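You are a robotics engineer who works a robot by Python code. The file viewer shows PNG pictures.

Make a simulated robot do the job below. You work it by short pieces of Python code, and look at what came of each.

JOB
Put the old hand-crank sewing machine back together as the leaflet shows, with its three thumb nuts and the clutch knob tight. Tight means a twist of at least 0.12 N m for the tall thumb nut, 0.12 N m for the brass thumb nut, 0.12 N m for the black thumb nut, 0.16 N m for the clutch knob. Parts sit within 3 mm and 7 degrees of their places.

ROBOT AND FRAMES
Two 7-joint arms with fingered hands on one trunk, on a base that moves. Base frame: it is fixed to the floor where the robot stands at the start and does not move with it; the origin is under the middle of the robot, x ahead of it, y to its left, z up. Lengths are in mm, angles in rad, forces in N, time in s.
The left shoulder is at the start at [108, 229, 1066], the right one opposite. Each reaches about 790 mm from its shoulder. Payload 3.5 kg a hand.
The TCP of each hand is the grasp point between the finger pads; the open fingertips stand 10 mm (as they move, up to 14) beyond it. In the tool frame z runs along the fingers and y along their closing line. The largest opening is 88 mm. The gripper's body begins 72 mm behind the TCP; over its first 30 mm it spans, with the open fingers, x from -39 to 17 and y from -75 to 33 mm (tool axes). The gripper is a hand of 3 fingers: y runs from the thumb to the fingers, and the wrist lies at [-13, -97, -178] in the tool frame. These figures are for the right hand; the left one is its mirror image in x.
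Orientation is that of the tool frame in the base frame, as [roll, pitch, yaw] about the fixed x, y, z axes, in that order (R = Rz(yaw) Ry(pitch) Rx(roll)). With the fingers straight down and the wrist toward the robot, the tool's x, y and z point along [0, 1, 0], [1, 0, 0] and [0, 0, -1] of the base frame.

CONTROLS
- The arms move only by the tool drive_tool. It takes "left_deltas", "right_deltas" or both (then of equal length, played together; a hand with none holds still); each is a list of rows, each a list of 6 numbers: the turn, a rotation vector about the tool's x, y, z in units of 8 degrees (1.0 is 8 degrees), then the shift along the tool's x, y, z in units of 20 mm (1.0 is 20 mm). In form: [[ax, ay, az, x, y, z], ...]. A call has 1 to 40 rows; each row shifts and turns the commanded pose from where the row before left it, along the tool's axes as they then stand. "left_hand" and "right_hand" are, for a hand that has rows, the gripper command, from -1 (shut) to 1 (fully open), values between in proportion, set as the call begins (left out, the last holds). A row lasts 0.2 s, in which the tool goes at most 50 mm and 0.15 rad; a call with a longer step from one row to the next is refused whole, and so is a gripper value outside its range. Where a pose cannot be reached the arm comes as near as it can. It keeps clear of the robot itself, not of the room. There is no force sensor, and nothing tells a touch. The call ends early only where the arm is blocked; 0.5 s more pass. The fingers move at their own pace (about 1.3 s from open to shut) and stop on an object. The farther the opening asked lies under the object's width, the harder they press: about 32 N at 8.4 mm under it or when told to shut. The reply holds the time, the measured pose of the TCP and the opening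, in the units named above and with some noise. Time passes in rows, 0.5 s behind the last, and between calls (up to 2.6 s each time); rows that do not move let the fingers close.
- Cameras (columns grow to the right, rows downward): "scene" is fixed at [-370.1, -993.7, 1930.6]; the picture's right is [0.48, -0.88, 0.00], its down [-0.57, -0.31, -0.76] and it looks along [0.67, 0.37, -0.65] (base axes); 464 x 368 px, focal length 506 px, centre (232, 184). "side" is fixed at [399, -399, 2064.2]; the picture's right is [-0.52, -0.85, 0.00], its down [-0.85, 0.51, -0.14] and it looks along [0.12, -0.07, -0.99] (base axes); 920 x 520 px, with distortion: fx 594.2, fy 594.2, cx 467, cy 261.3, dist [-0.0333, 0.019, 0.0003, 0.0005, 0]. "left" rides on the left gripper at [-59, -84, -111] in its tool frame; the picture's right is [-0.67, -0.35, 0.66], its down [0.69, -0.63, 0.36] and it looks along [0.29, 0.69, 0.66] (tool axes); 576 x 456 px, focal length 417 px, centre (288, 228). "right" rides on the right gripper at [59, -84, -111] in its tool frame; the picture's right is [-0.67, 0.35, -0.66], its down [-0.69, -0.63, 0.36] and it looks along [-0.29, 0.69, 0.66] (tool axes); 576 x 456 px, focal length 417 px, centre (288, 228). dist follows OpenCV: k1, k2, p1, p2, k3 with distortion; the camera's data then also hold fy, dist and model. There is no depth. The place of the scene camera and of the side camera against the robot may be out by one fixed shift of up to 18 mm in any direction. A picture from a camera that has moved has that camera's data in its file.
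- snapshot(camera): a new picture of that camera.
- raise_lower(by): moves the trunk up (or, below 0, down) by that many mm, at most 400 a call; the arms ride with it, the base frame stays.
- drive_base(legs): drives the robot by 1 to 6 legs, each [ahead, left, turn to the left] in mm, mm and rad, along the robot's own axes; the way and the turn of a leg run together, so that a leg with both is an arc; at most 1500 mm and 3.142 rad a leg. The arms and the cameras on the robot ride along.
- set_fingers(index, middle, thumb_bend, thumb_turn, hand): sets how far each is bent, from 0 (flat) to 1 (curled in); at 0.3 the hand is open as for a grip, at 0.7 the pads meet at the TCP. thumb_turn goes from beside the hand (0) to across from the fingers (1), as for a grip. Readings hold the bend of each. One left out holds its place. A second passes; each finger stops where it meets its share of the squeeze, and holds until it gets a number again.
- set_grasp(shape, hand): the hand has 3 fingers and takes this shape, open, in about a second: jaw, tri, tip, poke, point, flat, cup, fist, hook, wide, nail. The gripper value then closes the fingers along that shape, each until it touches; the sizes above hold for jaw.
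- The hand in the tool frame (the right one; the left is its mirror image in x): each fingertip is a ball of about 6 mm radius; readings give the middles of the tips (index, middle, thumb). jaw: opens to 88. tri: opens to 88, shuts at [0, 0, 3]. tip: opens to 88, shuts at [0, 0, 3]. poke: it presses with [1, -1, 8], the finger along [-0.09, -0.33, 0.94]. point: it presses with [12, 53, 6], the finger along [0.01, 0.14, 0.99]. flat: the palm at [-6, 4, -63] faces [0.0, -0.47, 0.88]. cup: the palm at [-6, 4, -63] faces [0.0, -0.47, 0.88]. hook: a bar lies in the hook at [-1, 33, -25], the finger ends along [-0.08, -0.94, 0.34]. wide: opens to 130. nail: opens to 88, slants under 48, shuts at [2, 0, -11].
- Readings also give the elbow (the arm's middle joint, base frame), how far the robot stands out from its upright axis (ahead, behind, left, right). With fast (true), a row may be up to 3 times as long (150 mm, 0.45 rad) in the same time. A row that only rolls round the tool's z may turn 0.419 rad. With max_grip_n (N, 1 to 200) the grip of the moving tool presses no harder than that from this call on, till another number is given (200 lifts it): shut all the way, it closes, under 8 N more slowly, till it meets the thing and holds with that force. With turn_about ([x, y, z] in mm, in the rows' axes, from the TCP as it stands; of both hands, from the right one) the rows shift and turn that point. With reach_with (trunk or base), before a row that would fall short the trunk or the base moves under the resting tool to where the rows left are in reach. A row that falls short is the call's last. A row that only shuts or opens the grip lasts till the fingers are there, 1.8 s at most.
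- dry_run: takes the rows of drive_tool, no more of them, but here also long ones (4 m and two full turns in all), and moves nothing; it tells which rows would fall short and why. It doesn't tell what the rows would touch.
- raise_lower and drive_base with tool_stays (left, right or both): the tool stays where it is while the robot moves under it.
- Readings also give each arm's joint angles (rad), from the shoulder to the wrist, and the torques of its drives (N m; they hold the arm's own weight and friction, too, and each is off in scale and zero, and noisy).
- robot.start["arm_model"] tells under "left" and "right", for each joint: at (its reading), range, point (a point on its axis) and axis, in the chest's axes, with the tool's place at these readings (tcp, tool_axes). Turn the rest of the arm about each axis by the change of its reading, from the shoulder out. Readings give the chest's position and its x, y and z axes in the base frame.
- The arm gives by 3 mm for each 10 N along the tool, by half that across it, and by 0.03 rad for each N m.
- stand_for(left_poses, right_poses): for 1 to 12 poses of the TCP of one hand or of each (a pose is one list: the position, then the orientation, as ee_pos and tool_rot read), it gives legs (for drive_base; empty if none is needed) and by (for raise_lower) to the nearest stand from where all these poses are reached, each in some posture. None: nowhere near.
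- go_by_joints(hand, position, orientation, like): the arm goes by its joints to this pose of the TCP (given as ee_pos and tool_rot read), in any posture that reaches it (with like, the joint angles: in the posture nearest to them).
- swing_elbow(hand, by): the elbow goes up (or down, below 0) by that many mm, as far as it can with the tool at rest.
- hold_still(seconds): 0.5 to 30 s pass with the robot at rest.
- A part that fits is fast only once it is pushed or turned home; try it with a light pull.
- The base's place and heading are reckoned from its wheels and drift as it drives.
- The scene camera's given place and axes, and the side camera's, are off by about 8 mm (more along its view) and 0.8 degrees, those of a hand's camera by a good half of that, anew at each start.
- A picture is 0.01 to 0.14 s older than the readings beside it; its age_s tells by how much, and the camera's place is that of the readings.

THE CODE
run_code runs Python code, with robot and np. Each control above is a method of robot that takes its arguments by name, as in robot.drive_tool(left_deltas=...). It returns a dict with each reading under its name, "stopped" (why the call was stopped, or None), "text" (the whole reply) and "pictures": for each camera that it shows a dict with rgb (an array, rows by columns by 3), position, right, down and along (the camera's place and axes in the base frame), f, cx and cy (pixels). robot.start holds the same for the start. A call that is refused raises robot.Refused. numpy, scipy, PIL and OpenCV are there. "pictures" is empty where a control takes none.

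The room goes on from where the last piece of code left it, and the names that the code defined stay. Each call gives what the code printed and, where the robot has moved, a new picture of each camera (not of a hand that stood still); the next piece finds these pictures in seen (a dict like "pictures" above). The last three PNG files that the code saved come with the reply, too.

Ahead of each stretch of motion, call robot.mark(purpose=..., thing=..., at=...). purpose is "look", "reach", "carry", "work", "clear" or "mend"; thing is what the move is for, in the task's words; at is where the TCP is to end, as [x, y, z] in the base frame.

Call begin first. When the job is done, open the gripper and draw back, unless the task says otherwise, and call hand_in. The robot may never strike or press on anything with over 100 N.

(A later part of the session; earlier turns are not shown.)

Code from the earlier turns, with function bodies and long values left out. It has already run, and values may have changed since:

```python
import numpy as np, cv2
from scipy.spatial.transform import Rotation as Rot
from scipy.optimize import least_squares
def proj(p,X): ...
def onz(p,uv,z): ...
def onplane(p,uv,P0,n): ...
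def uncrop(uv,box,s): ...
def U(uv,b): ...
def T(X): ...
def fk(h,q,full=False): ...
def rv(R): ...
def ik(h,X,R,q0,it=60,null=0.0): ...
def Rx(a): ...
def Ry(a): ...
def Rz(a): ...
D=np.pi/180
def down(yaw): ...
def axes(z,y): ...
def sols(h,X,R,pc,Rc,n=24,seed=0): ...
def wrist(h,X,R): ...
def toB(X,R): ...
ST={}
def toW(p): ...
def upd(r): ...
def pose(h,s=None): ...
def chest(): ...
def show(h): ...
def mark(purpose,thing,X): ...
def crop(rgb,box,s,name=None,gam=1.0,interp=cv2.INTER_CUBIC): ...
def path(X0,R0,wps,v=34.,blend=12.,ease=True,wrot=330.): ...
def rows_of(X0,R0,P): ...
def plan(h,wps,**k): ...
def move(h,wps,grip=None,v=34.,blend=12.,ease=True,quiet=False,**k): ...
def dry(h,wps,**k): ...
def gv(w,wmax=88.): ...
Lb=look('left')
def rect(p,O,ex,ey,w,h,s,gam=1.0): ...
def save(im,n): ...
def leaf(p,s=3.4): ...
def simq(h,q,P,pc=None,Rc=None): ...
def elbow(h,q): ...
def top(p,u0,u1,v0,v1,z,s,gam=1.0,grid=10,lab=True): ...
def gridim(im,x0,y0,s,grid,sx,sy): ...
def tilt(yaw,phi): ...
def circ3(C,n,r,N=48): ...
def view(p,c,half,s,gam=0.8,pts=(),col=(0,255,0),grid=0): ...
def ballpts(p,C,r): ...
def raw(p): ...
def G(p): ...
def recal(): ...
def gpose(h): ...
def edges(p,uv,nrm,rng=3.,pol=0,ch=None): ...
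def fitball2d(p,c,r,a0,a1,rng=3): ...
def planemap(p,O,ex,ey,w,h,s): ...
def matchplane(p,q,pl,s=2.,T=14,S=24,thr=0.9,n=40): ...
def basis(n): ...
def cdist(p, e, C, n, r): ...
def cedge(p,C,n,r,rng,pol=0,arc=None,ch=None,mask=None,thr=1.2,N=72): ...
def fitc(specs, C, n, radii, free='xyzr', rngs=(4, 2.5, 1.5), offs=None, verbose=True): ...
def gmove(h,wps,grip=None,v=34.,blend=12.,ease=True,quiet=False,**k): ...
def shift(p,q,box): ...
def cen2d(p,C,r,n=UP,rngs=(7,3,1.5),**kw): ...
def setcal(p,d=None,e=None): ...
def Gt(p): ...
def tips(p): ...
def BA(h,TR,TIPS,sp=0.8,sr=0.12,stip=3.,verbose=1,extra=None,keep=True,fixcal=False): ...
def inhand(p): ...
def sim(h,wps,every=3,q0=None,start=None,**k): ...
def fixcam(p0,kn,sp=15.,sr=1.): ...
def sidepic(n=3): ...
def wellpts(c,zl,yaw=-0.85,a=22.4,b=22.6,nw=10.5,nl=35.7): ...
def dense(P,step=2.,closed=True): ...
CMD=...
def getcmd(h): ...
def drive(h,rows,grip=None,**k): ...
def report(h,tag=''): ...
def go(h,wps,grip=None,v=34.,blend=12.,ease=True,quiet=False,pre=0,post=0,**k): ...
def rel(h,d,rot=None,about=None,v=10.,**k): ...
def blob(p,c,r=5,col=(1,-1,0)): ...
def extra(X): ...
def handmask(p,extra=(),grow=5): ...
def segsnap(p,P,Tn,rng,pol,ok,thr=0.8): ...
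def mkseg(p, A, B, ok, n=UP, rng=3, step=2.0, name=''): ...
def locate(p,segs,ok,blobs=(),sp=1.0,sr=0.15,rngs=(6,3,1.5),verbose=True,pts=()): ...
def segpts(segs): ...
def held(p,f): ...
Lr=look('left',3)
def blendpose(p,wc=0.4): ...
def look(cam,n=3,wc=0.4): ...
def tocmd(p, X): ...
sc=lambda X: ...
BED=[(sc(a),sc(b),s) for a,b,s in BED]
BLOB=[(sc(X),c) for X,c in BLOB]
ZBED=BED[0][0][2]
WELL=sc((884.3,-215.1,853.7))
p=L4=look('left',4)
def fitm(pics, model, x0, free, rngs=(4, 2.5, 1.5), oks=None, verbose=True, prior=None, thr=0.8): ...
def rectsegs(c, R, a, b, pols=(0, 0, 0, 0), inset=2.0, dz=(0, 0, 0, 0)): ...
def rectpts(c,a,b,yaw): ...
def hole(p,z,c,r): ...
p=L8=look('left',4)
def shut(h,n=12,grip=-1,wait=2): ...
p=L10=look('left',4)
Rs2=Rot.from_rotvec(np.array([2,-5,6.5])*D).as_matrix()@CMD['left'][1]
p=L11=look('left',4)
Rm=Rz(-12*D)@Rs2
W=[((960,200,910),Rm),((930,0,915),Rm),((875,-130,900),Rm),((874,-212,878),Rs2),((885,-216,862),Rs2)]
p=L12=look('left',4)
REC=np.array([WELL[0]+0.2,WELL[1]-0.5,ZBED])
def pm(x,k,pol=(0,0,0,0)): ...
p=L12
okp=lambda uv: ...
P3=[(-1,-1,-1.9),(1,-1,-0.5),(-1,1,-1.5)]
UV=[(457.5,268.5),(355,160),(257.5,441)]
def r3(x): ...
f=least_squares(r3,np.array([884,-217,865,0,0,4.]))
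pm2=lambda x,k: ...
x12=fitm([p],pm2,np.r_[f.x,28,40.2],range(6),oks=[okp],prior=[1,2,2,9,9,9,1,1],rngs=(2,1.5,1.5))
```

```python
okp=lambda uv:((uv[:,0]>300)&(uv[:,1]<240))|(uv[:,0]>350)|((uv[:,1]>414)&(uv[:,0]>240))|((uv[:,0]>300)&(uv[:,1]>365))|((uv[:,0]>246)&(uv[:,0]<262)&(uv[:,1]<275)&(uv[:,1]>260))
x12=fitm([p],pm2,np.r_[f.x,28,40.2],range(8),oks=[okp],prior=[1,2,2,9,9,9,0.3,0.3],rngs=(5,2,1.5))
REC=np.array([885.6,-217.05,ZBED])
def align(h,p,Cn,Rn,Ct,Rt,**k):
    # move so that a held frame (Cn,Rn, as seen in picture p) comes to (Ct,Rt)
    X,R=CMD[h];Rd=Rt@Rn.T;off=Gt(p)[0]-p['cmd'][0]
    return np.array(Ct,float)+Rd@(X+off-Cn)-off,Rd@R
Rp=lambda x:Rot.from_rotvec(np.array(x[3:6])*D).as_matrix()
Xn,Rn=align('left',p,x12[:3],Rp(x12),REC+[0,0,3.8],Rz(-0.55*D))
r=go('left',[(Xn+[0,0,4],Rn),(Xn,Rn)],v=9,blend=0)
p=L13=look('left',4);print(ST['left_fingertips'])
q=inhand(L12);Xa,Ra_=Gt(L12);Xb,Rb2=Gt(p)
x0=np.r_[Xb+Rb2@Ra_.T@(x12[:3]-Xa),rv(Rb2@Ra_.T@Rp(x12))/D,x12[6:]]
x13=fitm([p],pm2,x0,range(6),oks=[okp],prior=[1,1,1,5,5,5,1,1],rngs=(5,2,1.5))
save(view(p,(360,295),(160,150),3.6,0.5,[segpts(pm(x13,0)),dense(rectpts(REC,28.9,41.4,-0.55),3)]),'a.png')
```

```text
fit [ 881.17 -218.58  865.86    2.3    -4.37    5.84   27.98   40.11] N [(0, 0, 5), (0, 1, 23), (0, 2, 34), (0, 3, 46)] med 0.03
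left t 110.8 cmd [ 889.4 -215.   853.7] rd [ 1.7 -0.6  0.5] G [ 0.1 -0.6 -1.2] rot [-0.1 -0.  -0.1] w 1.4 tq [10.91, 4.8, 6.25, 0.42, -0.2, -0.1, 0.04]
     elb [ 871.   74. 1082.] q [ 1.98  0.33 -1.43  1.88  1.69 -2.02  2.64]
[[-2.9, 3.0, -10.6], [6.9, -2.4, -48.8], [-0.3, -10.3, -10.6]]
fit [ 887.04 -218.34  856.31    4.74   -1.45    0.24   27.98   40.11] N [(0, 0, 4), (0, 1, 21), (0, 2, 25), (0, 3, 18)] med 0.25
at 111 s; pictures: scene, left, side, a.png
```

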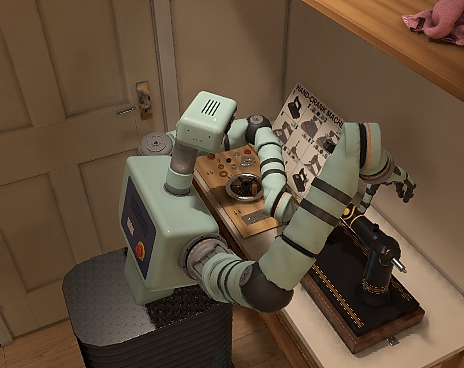

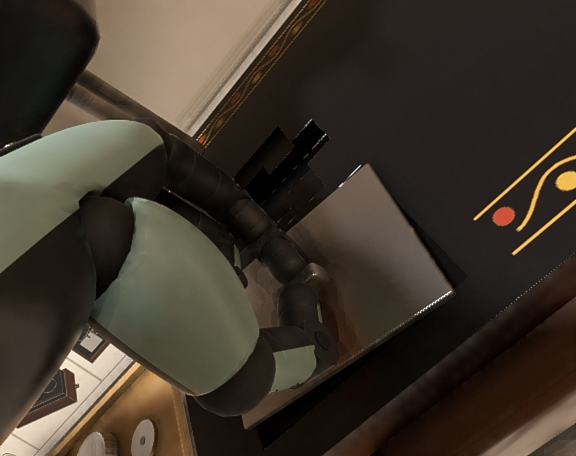

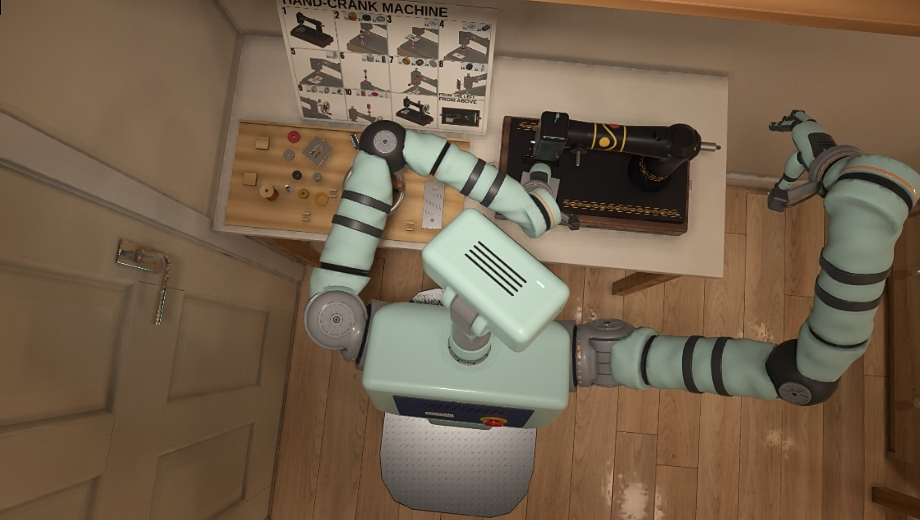

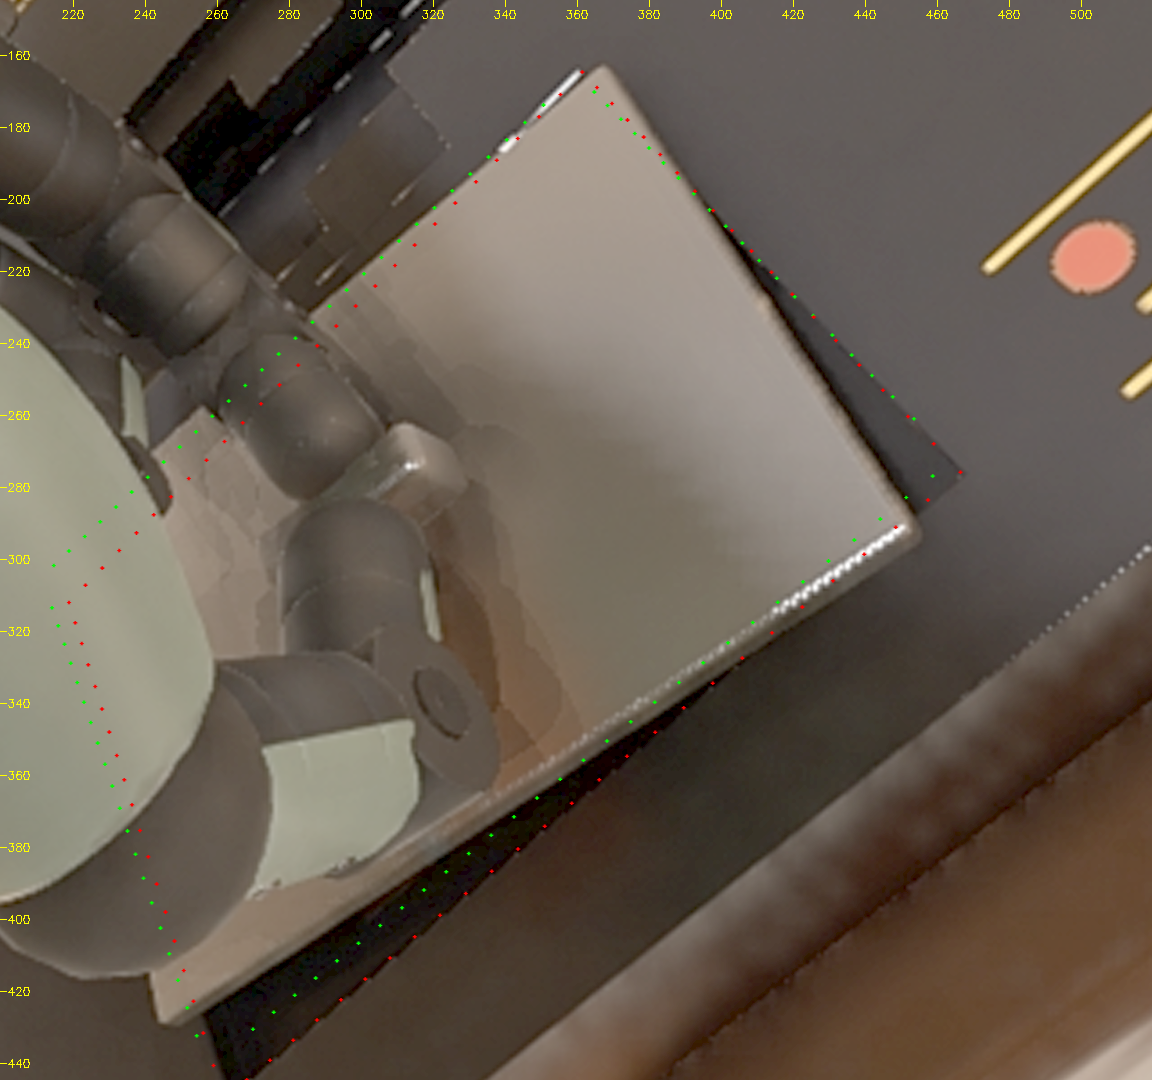

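```python
def platefit(p,UV,ok,x0=None):
    P3=[(-1,-1,-1.9),(1,-1,-0.5),(-1,1,-1.5)];T=tips(p);mid=(T[0]+T[2])/2
    def r3(x):
        R=Rp(x);return np.r_[np.concatenate([proj(p,x[:3]+R@[a*28,b*40.1,c])-uv for (a,b,c),uv in zip(P3,UV)]),(x[0]-mid[0])/2]
    f=least_squares(r3,np.r_[mid-[0,0,7],0,0,0]);print(f.x,f.fun[:-1].std().round(2),'mid',mid.round(1))
    return fitm([p],pm2,np.r_[f.x,28,40.1],range(6),oks=[ok],prior=[1,2,2,9,9,9,1,1],rngs=(2.5,2,1.5))
x13=platefit(p,[(456.5,293.5),(367.5,162),(244,430.5)],okp)
for nm,uv in[('recFR',(467.5,276)),('recBR',(361.5,163.5))]: print(nm,onz(p,uv,ZBED))
print(rectpts(REC,28.9,41.4,-0.55)[[3,2]])
R=Rp(x13);print([(x13[:3]+R@[a*28,b*40,-2]).round(1) for a in(-1,1) for b in(-1,1)])
```

```text
[ 886.43 -217.53  858.94    0.74   -0.17   -7.79] 0.01 mid [ 886.1 -216.8  864.1]
fit [ 886.14 -217.22  858.89    0.17   -0.1    -7.79   28.     40.1 ] N [(0, 1, 22), (0, 2, 33), (0, 3, 41)] med 0.04
recFR [ 856.02 -258.33  854.15]
recBR [ 914.35 -259.04  854.15]
[[ 856.3  -258.17  854.15]
 [ 914.1  -258.73  854.15]]
[array([ 853. , -253. ,  856.7]), array([ 863.8, -173.8,  857. ]), array([ 908.5, -260.6,  856.8]), array([ 919.3, -181.4,  857.1])]
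at 111 s; pictures: none, as the robot has not moved
```

```python
C0_=x13[:3].copy()
X1,R1=align('left',p,C0_,Rz(-7.79*D),[885.5,-217.1,856.4],Rz(-7.3*D))
X2,R2=align('left',p,C0_,Rz(-7.79*D),[885.5,-217.1,855.6],Rz(-0.6*D))
r=go('left',[(X1,R1),(X2,R2)],v=7,blend=0)
p=L14=look('left',4,wc=0.2);print(ST['left_fingertips'])
save(view(p,(360,295),(160,150),3.6,0.5,[dense(rectpts(REC,28.9,41.4,-0.55),3)]),'a.png')
```

```text
left t 112.7 cmd [ 888.5 -214.4  850.4] rd [ 0.2 -0.4  2.3] G [1.1 1.1 3.1] rot [-0.2 -0.1 -0.2] w 2.3 tq [8.74, 4.75, 4.31, -0.09, 0.04, 0.21, 0.01]
     elb [ 868.   62. 1090.] q [ 2.03  0.3  -1.47  1.83  1.78 -2.05  2.78]
[[-2.9, 3.0, -10.6], [6.9, -2.4, -48.8], [-0.3, -9.6, -12.3]]
at 113 s; pictures: scene, left, side, a.png
```

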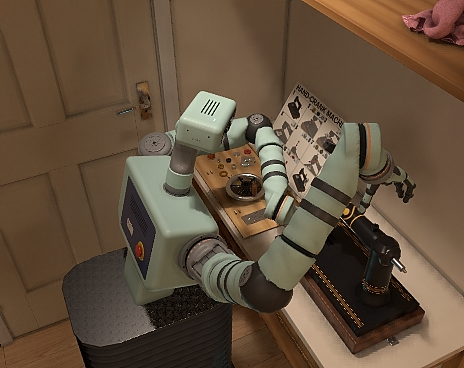

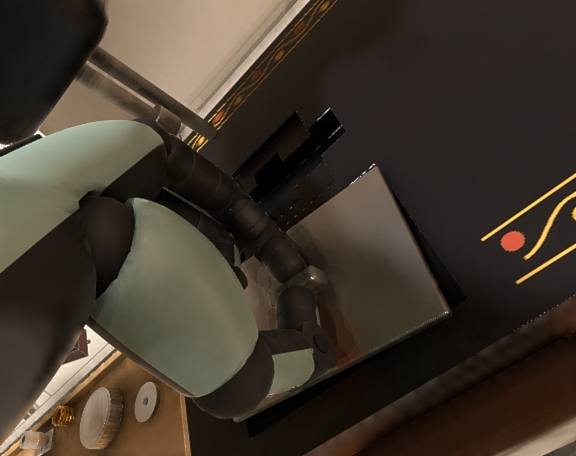

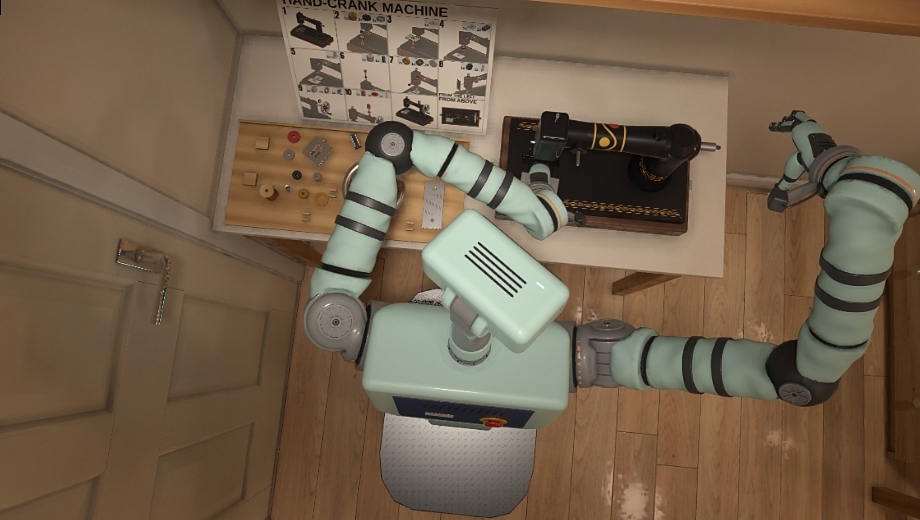

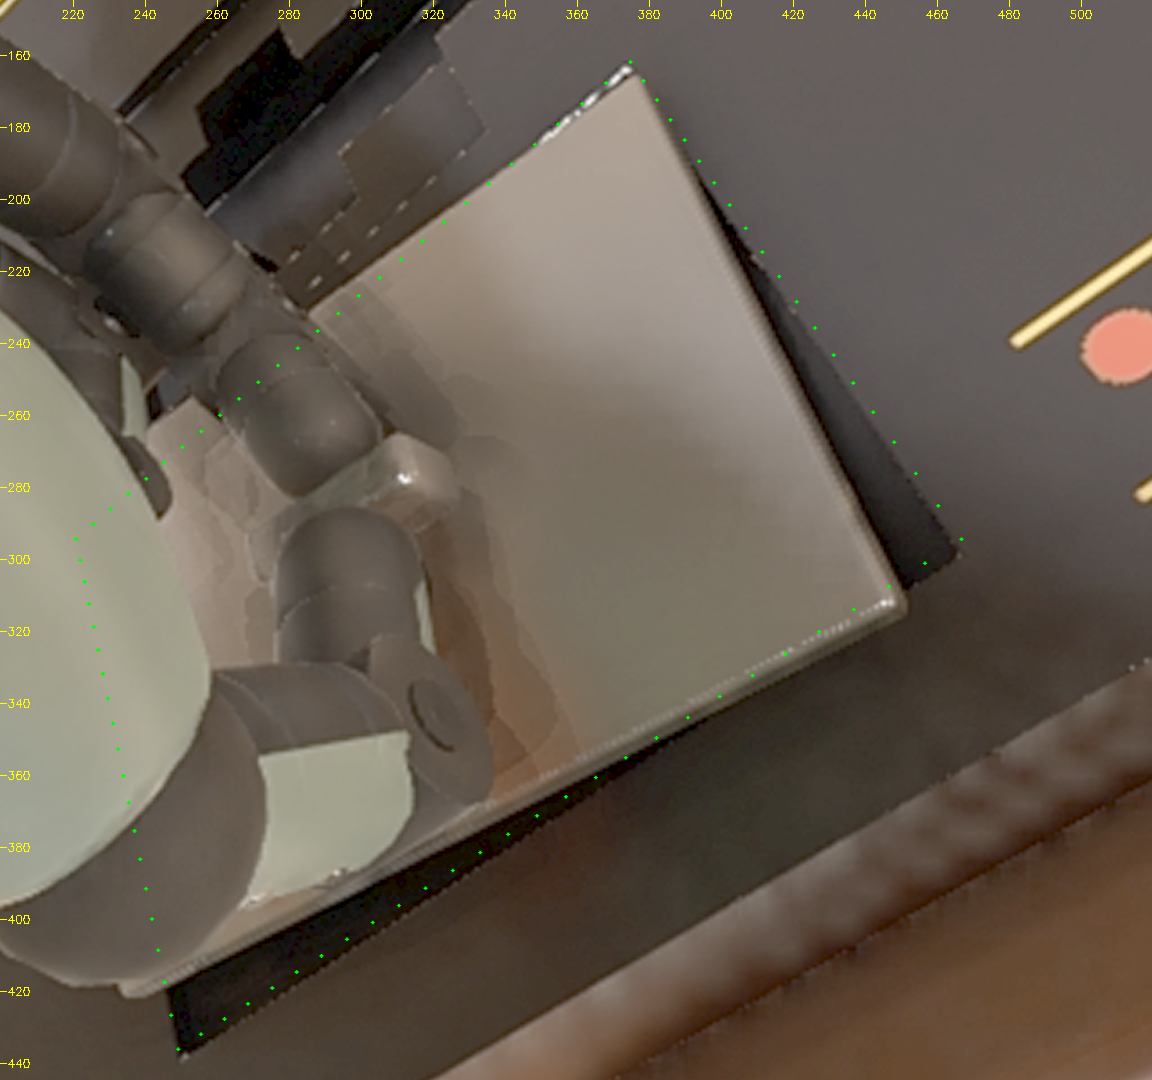

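```python
r=rel('left',(0,0,3.4),v=1.7)
p=L15=look('left',4,wc=0.3);print(ST['left_fingertips'])
save(view(p,(360,295),(160,150),3.6,0.5,[dense(rectpts(REC,28.9,41.4,-0.55),3)]),'a.png')
```

```text
left t 113.7 cmd [ 888.5 -214.4  853.8] rd [-0.2 -0.1 -0.7] G [0.7 1.4 0.1] rot [-0.1 -0.  -0.2] w 1.4 tq [11.21, 4.5, 6.56, -0.35, -0.37, -0.17, 0.08]
[[-2.6, 4.8, -11.4], [6.9, -2.4, -48.8], [-0.8, -10.0, -12.2]]
at 114 s; pictures: scene, side, a.png
```

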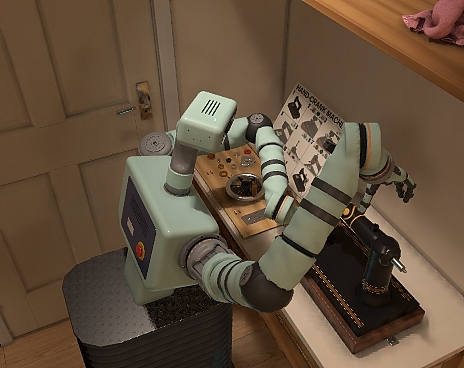

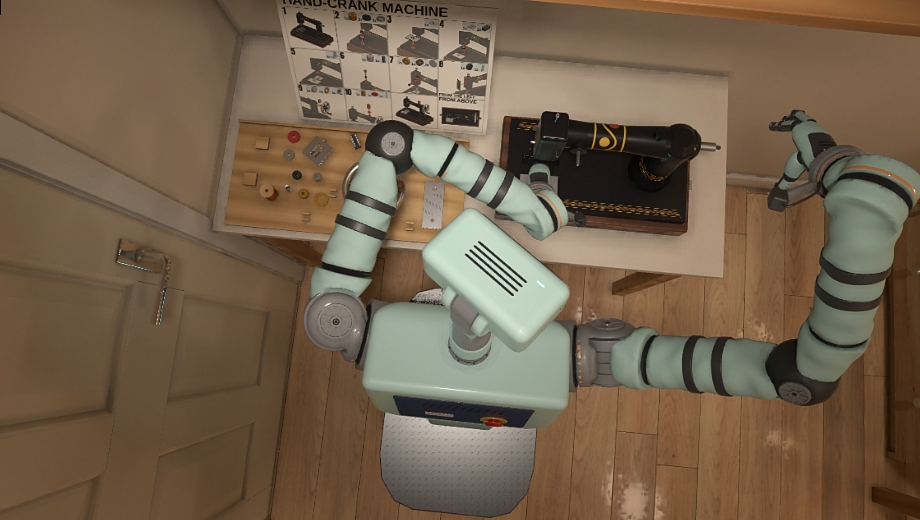

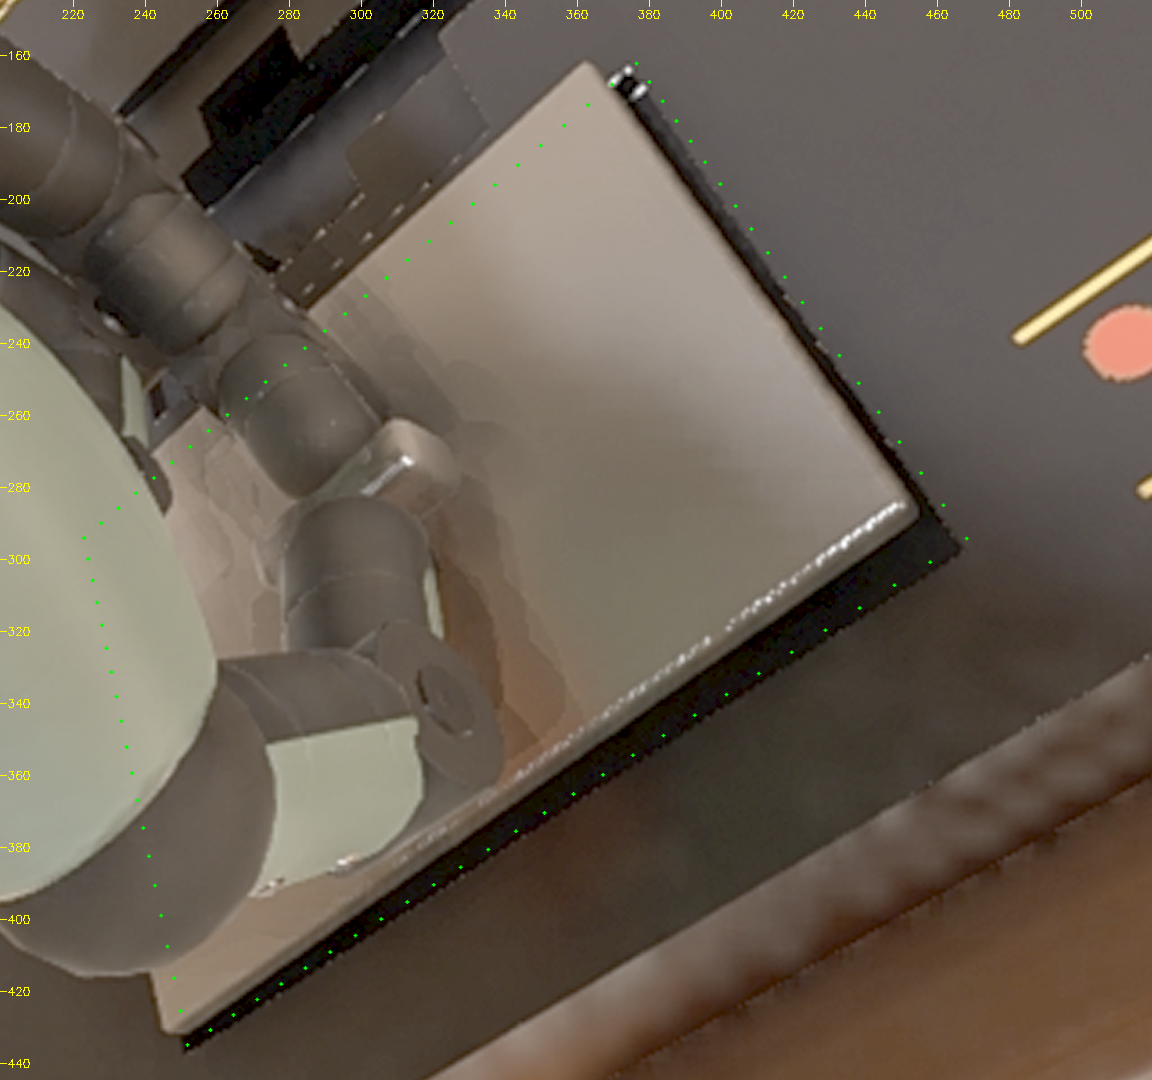

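```python
def recfit(p,FR,BR,FL,dot):
    pts=[(rectpts(REC,28.95,41.4,-0.55)[3],np.array(FR)),(rectpts(REC,28.95,41.4,-0.55)[2],np.array(BR)),(rectpts(REC,28.95,41.4,-0.55)[0],np.array(FL)),(BLOB[0][0],blob(p,dot,r=14))]
    ok=lambda uv:(uv[:,0]>470)|((uv[:,0]>330)&(uv[:,1]>400))
    locate(p,[BED[0]],ok,(),pts=pts,sp=0.7,sr=0.12,rngs=(4,2))
    print([ (proj(p,X)-uv).round(1) for X,uv in pts])
recfit(L14,(467,298.5),(375,162.3),(250,438.5),(512,241))
okq=lambda uv:((uv[:,0]>300)&(uv[:,1]<240))|(uv[:,0]>345)|((uv[:,0]>280)&(uv[:,1]>385))|((uv[:,0]>243)&(uv[:,0]<253)&(uv[:,1]<270)&(uv[:,1]>255))
print([onz(L14,uv,ZBED+z).round(1) for uv,z in[((452.5,315.5),0.3),((376.5,164.5),1.7),((233,421.5),0.6)]])
x14=fitm([L14],pm2,[886,-217,ZBED+2.1,0,0,-8,28,40.3],[0,1,5,6],oks=[okq],rngs=(4,2,1.5))
p=L15;recfit(p,(467.5,297),(375.3,162.3),(250.5,437.5),(513,240))
x15=platefit(p,[(456,287.5),(362.7,161),(246.5,433)],okp)
```

```text
locate: segs 1 blobs 4 med 0.24 e [-0.17 -0.97  0.08 -0.1   0.   -0.11] Gt [ 890.02 -214.75  853.09] Gt-cmd [ 1.5  -0.31  2.66]
[array([0.7, 0.3]), array([0. , 2.7]), array([-0.1,  1.7]), array([ 2.7, -2.6])]
[array([ 854.7, -252.7,  854.5]), array([ 912.2, -259.5,  855.9]), array([ 865.6, -170.1,  854.8])]
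fit [ 886.28 -215.95  856.25    0.      0.     -6.71   26.88   40.3 ] N [(0, 1, 12), (0, 2, 9), (0, 3, 31)] med 0.04
locate: segs 1 blobs 4 med 0.53 e [ 0.27 -0.91  0.36 -0.09 -0.04 -0.05] Gt [ 889.64 -214.78  853.57] Gt-cmd [ 1.12 -0.34 -0.26]
[array([-0. ,  1.5]), array([0. , 2.8]), array([0.1, 1.5]), array([ 1.7, -1.5])]
[ 886.59 -217.13  859.17    0.79   -0.84    1.12] 0.02 mid [ 887.1 -216.6  865.4]
fit [ 886.66 -217.09  858.64    0.27   -0.71    1.17   28.     40.1 ] N [(0, 0, 3), (0, 1, 22), (0, 2, 34), (0, 3, 42)] med 0.03
at 114 s; pictures: none, as the robot has not moved
```

```python
def backline(p,a,b,z,pol,rng=2.5):
    a=np.array(a,float);b=np.array(b,float);t=np.linspace(0.05,0.95,30)[:,None];uv=a+t*(b-a);d=(b-a)/np.linalg.norm(b-a);n=np.tile([d[1],-d[0]],(30,1))
    e,w=edges(p,uv,n,rng,pol);Q=np.array([onz(p,x,z) for x in e[w>0.4*np.median(w)]])
    c=Q.mean(0);u_,s_,v_=np.linalg.svd(Q-c);return c,v_[0]*np.sign(v_[0][np.abs(v_[0]).argmax()]),s_[1]/np.sqrt(len(Q))
p=L15
for nm,a,b,z,pol in[('plate F',(454,290),(252,432),ZBED+0.9,-1),('rec F',(466,298),(256,435),ZBED,1),('plate R',(368,163),(455,284),ZBED+0.9,1),('rec R',(382,176),(466,295),ZBED,-1)]:
    for pol in(1,-1):
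        c,d,s=backline(p,a,b,z,pol)
        if s<0.15:
            print(nm,pol,'at centre', (c+d*((-217-c[1])/d[1])).round(2) if abs(d[1])>0.7 else (c+d*((885.5-c[0])/d[0])).round(2),'yaw',np.degrees(-d[0]/d[1] if abs(d[1])>0.7 else d[1]/d[0]).round(2),round(s,2))
save(np.hstack([view(p,(450,290),25,12,0.45),view(p,(255,428),25,12,0.45)]),'a.png')
```

```text
plate F 1 at centre [ 858.69 -217.    855.05] yaw 1.15 0.02
plate F -1 at centre [ 859.33 -217.    855.05] yaw 1.05 0.01
rec F 1 at centre [ 856.88 -217.    854.15] yaw -0.63 0.06
plate R 1 at centre [ 885.5  -257.85  855.05] yaw 0.15 0.14
plate R -1 at centre [ 885.5  -257.01  855.05] yaw 1.18 0.03
rec R 1 at centre [ 885.5  -258.52  854.15] yaw -0.56 0.09
at 114 s; pictures: a.png
```

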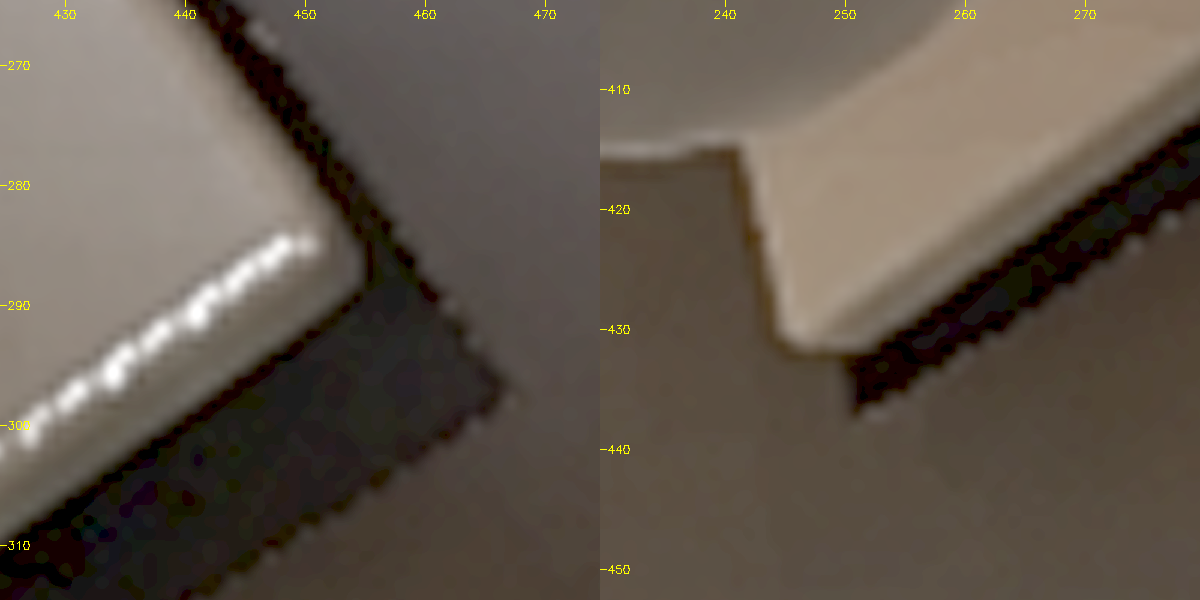

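```python
X0,R0=CMD['left'];c=np.array([886.0,-217,X0[2]]);Rd=Rz(-1.7*D)
X1=c+Rd@(X0-c)+[-1.3,-0.6,0]
r=go('left',[(X1,Rd@R0),(X1+[0,0,-3],None)],v=2.5,blend=0)
p=L16=look('left',4,wc=0.2);print(ST['left_fingertips'])
save(view(p,(355,295),(130,150),3.6,0.5),'a.png')
```

```text
left t 115.4 cmd [ 887.3 -215.1  850.8] rd [ 1.4 -0.4  1.3] G [-0.1 -0.5  0.5] rot [0.  0.  0.2] w 2.0 tq [8.65, 2.61, 4.74, 0.53, 0.41, 0.48, 0.01]
     elb [ 865.   62. 1091.] q [ 2.03  0.3  -1.47  1.84  1.77 -2.04  2.76]
[[-2.6, 4.8, -11.4], [6.9, -2.4, -48.8], [-2.0, -10.1, -12.2]]
at 115 s; pictures: scene, side, a.png
```

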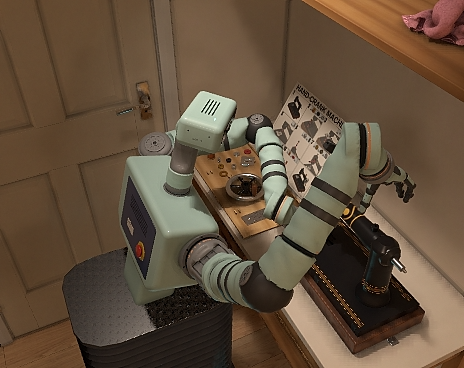

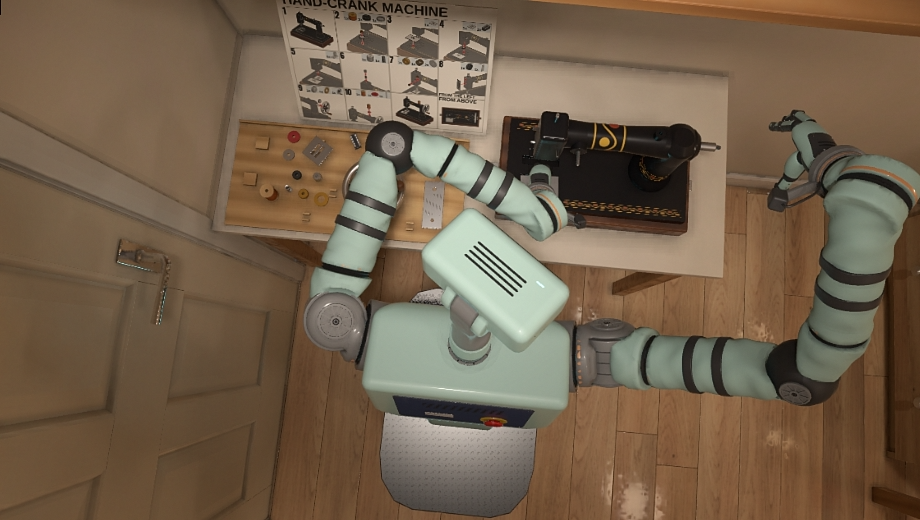

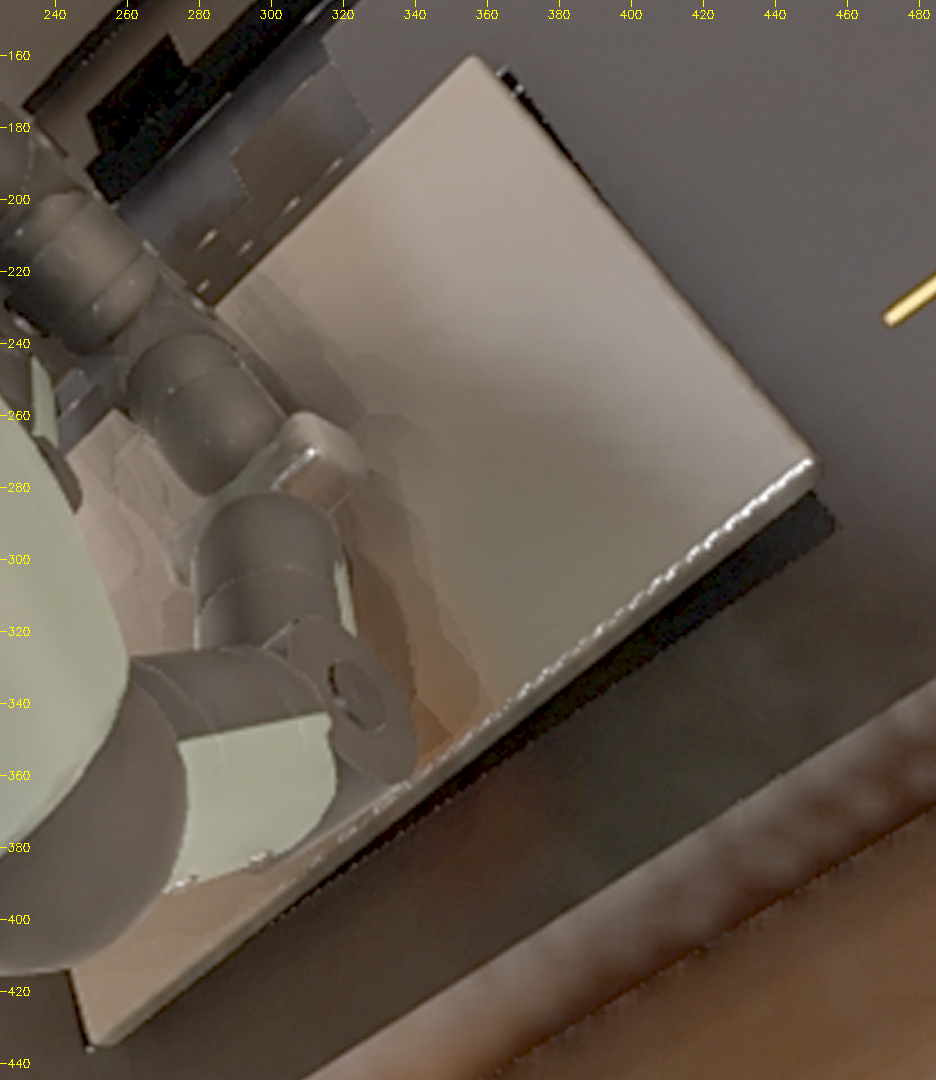

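```python
def gaps(p,L):
    o={}
    for nm,a,b,z,pol in L:
        c,d,s=backline(p,a,b,z,pol);al=abs(d[1])>0.7
        o[nm]=((c+d*((-217-c[1])/d[1]))[0] if al else (c+d*((885.5-c[0])/d[0]))[1],np.degrees(-d[0]/d[1] if al else d[1]/d[0]));print(nm,np.round(o[nm],2),round(s,2))
    return o
p=L16
o=gaps(p,[('plate F',(450,279),(258,434),ZBED+0.3,-1),('rec F',(456,292),(330,384),ZBED,1),('plate R',(361,162),(451,271),ZBED+0.3,-1),('rec R',(371,170),(388,195),ZBED,1),('plate B',(352,162),(290,224),ZBED+2.6,1),('plate L',(244.5,416),(249,430),ZBED+2.6,1)])
print([onz(p,uv,ZBED).round(2) for uv in[(457.5,290.5),(365.8,162.5),(248.5,437)]])
```

```text
plate F [857.09   2.91] 0.02
rec F [855.64  -0.16] 0.15
plate R [-257.86    2.65] 0.05
rec R [-258.01    0.22] 0.05
plate B [913.31   2.57] 0.03
plate L [-177.96    2.94] 0.01
[array([ 855.73, -257.54,  854.15]), array([ 913.26, -258.17,  854.15]), array([ 856.23, -176.37,  854.15])]
at 115 s; pictures: none, as the robot has not moved
```

```python
mark('work','the slide plate: settle it in its recess',(887,-214.5,851))
X0,R0=CMD['left'];c=np.array([884.8,-217.3,X0[2]]);P=[]
for a,d in[(-1,(0,0,1.5)),(-2.5,(-0.5,0.8,1.8)),(-4,(-0.9,0.3,1.8)),(-5.5,(-0.2,0.9,1.7)),(-7,(-0.5,0.6,1.2))]:
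    Rd=Rz(a*D);P.append((c+Rd@(X0-c)+d,Rd@R0))
r=drive('left',rows_of(X0,R0,P));report('left')
p=L17=look('left',4,wc=0.2);print(ST['left_fingertips'])
save(view(p,(355,295),(130,150),3.6,0.5),'a.png')
```

```text
left t 117.5 cmd [ 887.  -214.8  852. ] rd [0.5 0.5 0.2] G [-1.4  0.2 -0.5] rot [ 0.2 -0.   0.2] w 1.5 tq [11.37, 4.99, 6.84, 0.13, -0.36, -0.28, 0.01]
[[-2.6, 4.8, -11.4], [6.9, -2.4, -48.8], [-3.2, -9.4, -10.9]]
at 117 s; pictures: scene, left, side, a.png
```

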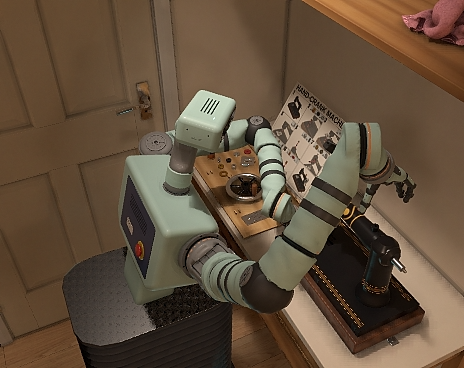

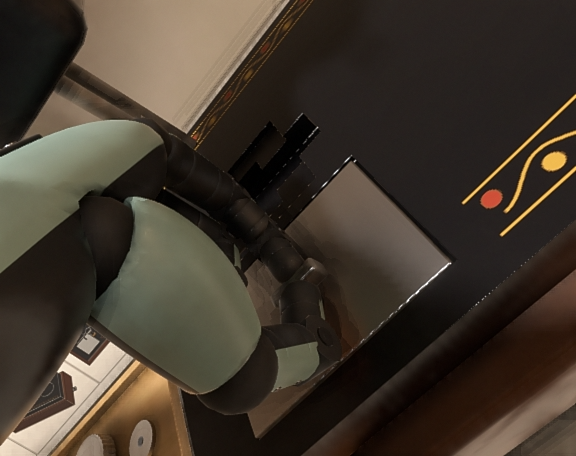

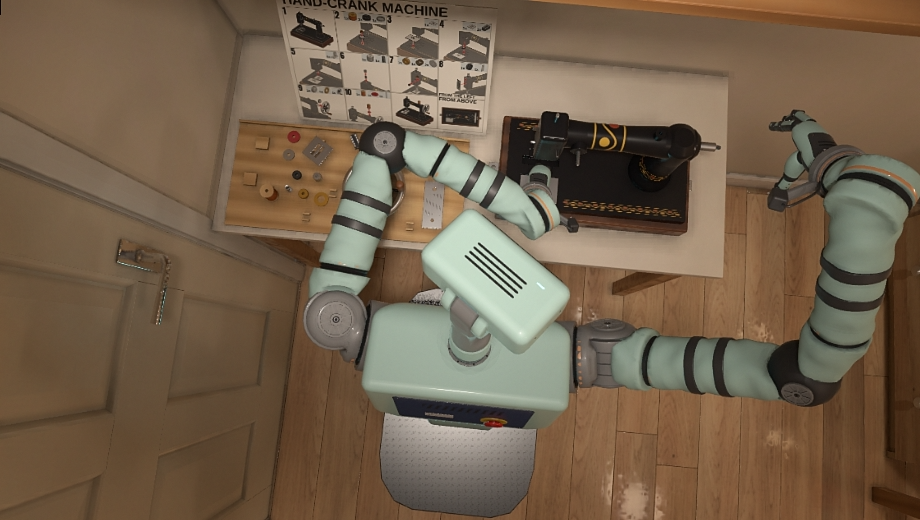

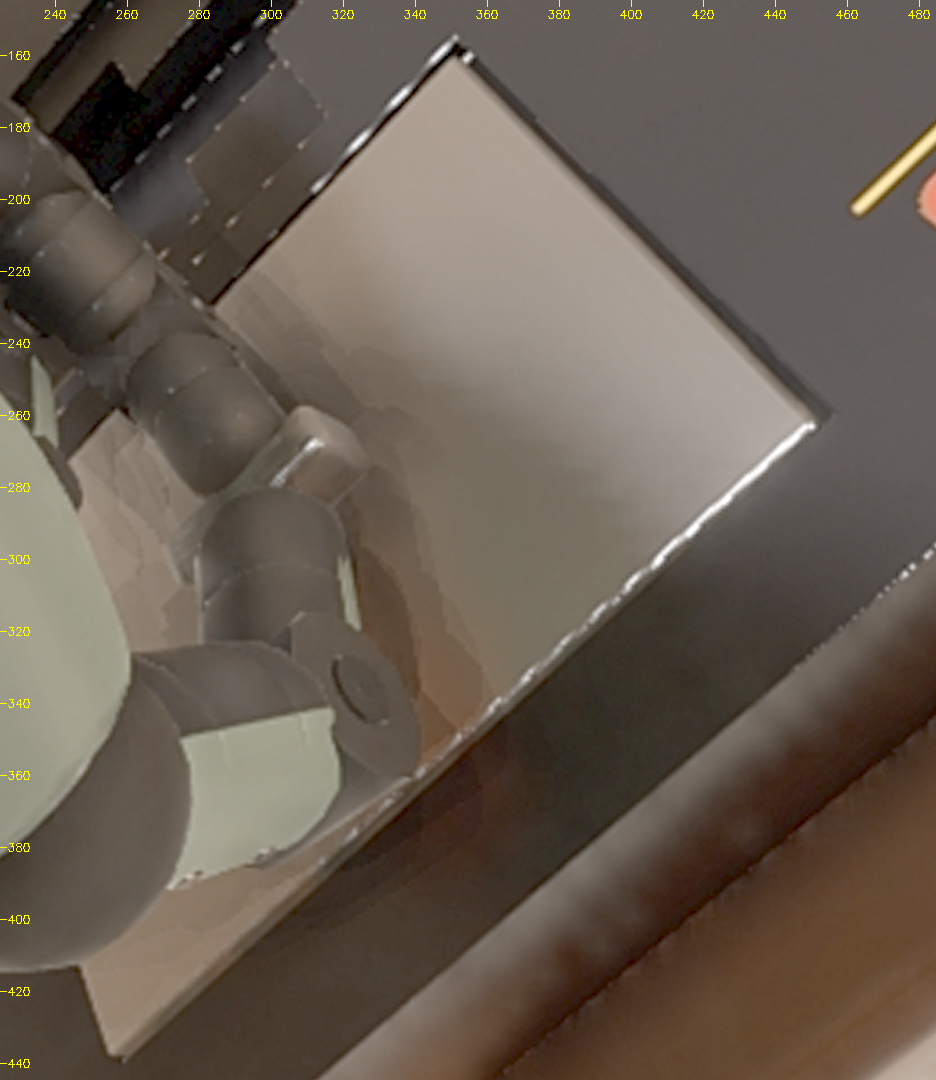

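```python
r=rel('left',(0,-0.5,-2.6),v=1.5)
mark('clear','the slide plate',(872,-212,880))
X0,R0=CMD['left']
r=drive('left',rows_of(X0,R0,[(X0+[0,0,z],R0) for z in(1,1.5,2)]),gv(20))
r=go('left',[(X0+[0,0,12],None),(X0+[-12,4,30],None)],v=14)
p=L18=look('left',4)
save(view(p,(370,280),(170,176),3.2,0.5,[dense(rectpts(REC,28.9,41.4,-0.55),6)]),'a.png')
```

```text
left t 118.4 cmd [ 887.  -215.3  849.4] rd [-0.3  1.4  0.5] G [-0.9  1.5  0.8] rot [0.2 0.  0.2] w 1.9 tq [9.44, 2.75, 5.74, -0.28, -0.27, 0.22, 0.02]
left t 120.9 cmd [ 875.  -211.3  879.4] rd [-1.   1.  -1.3] G [-0.4  1.7 -0.6] rot [0.2 0.  0.2] w 20.3 tq [10.85, 4.09, 6.73, -0.63, -0.33, -0.15, 0.01]
at 121 s; pictures: scene, left, side, a.png
```

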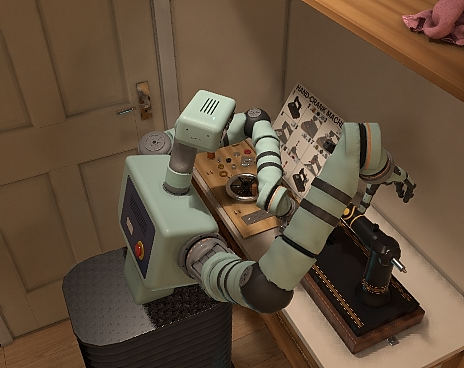

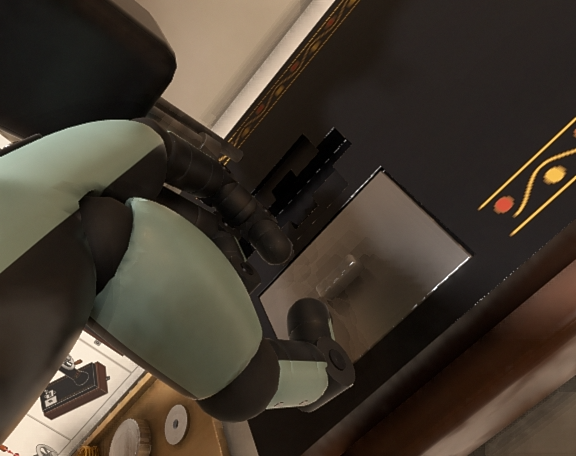

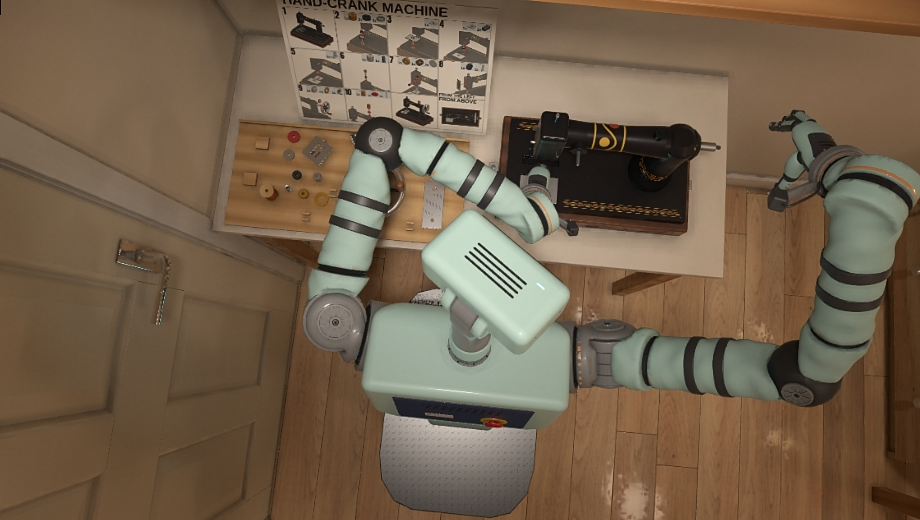

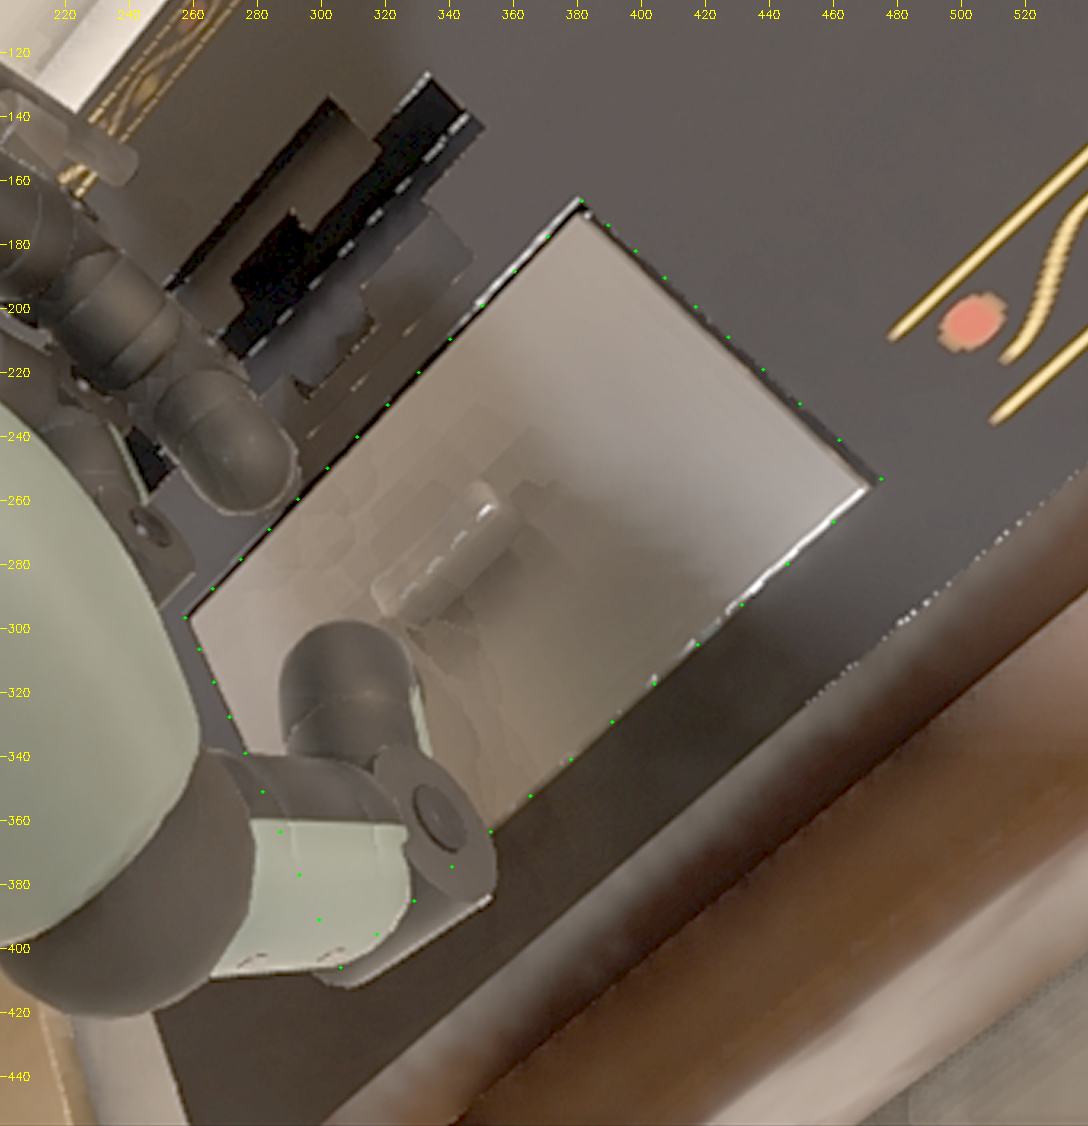

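```python
save(np.hstack([top(q,912,990,-262,-172,ZBED,6,0.42,grid=10) for q in(L18,L12,Lb)]),'a.png')
save(np.hstack([view(q,c,(80,55),5,0.5) for q,c in((L4,(150,385)),(Lr,(75,390)))]),'b.png')
save(np.hstack([view(q,c,(80,55),5,0.5) for q,c in((L14,(150,105)),(L18,(190,125)))]),'c.png')
```

```text
at 121 s; pictures: a.png, b.png, c.png
```

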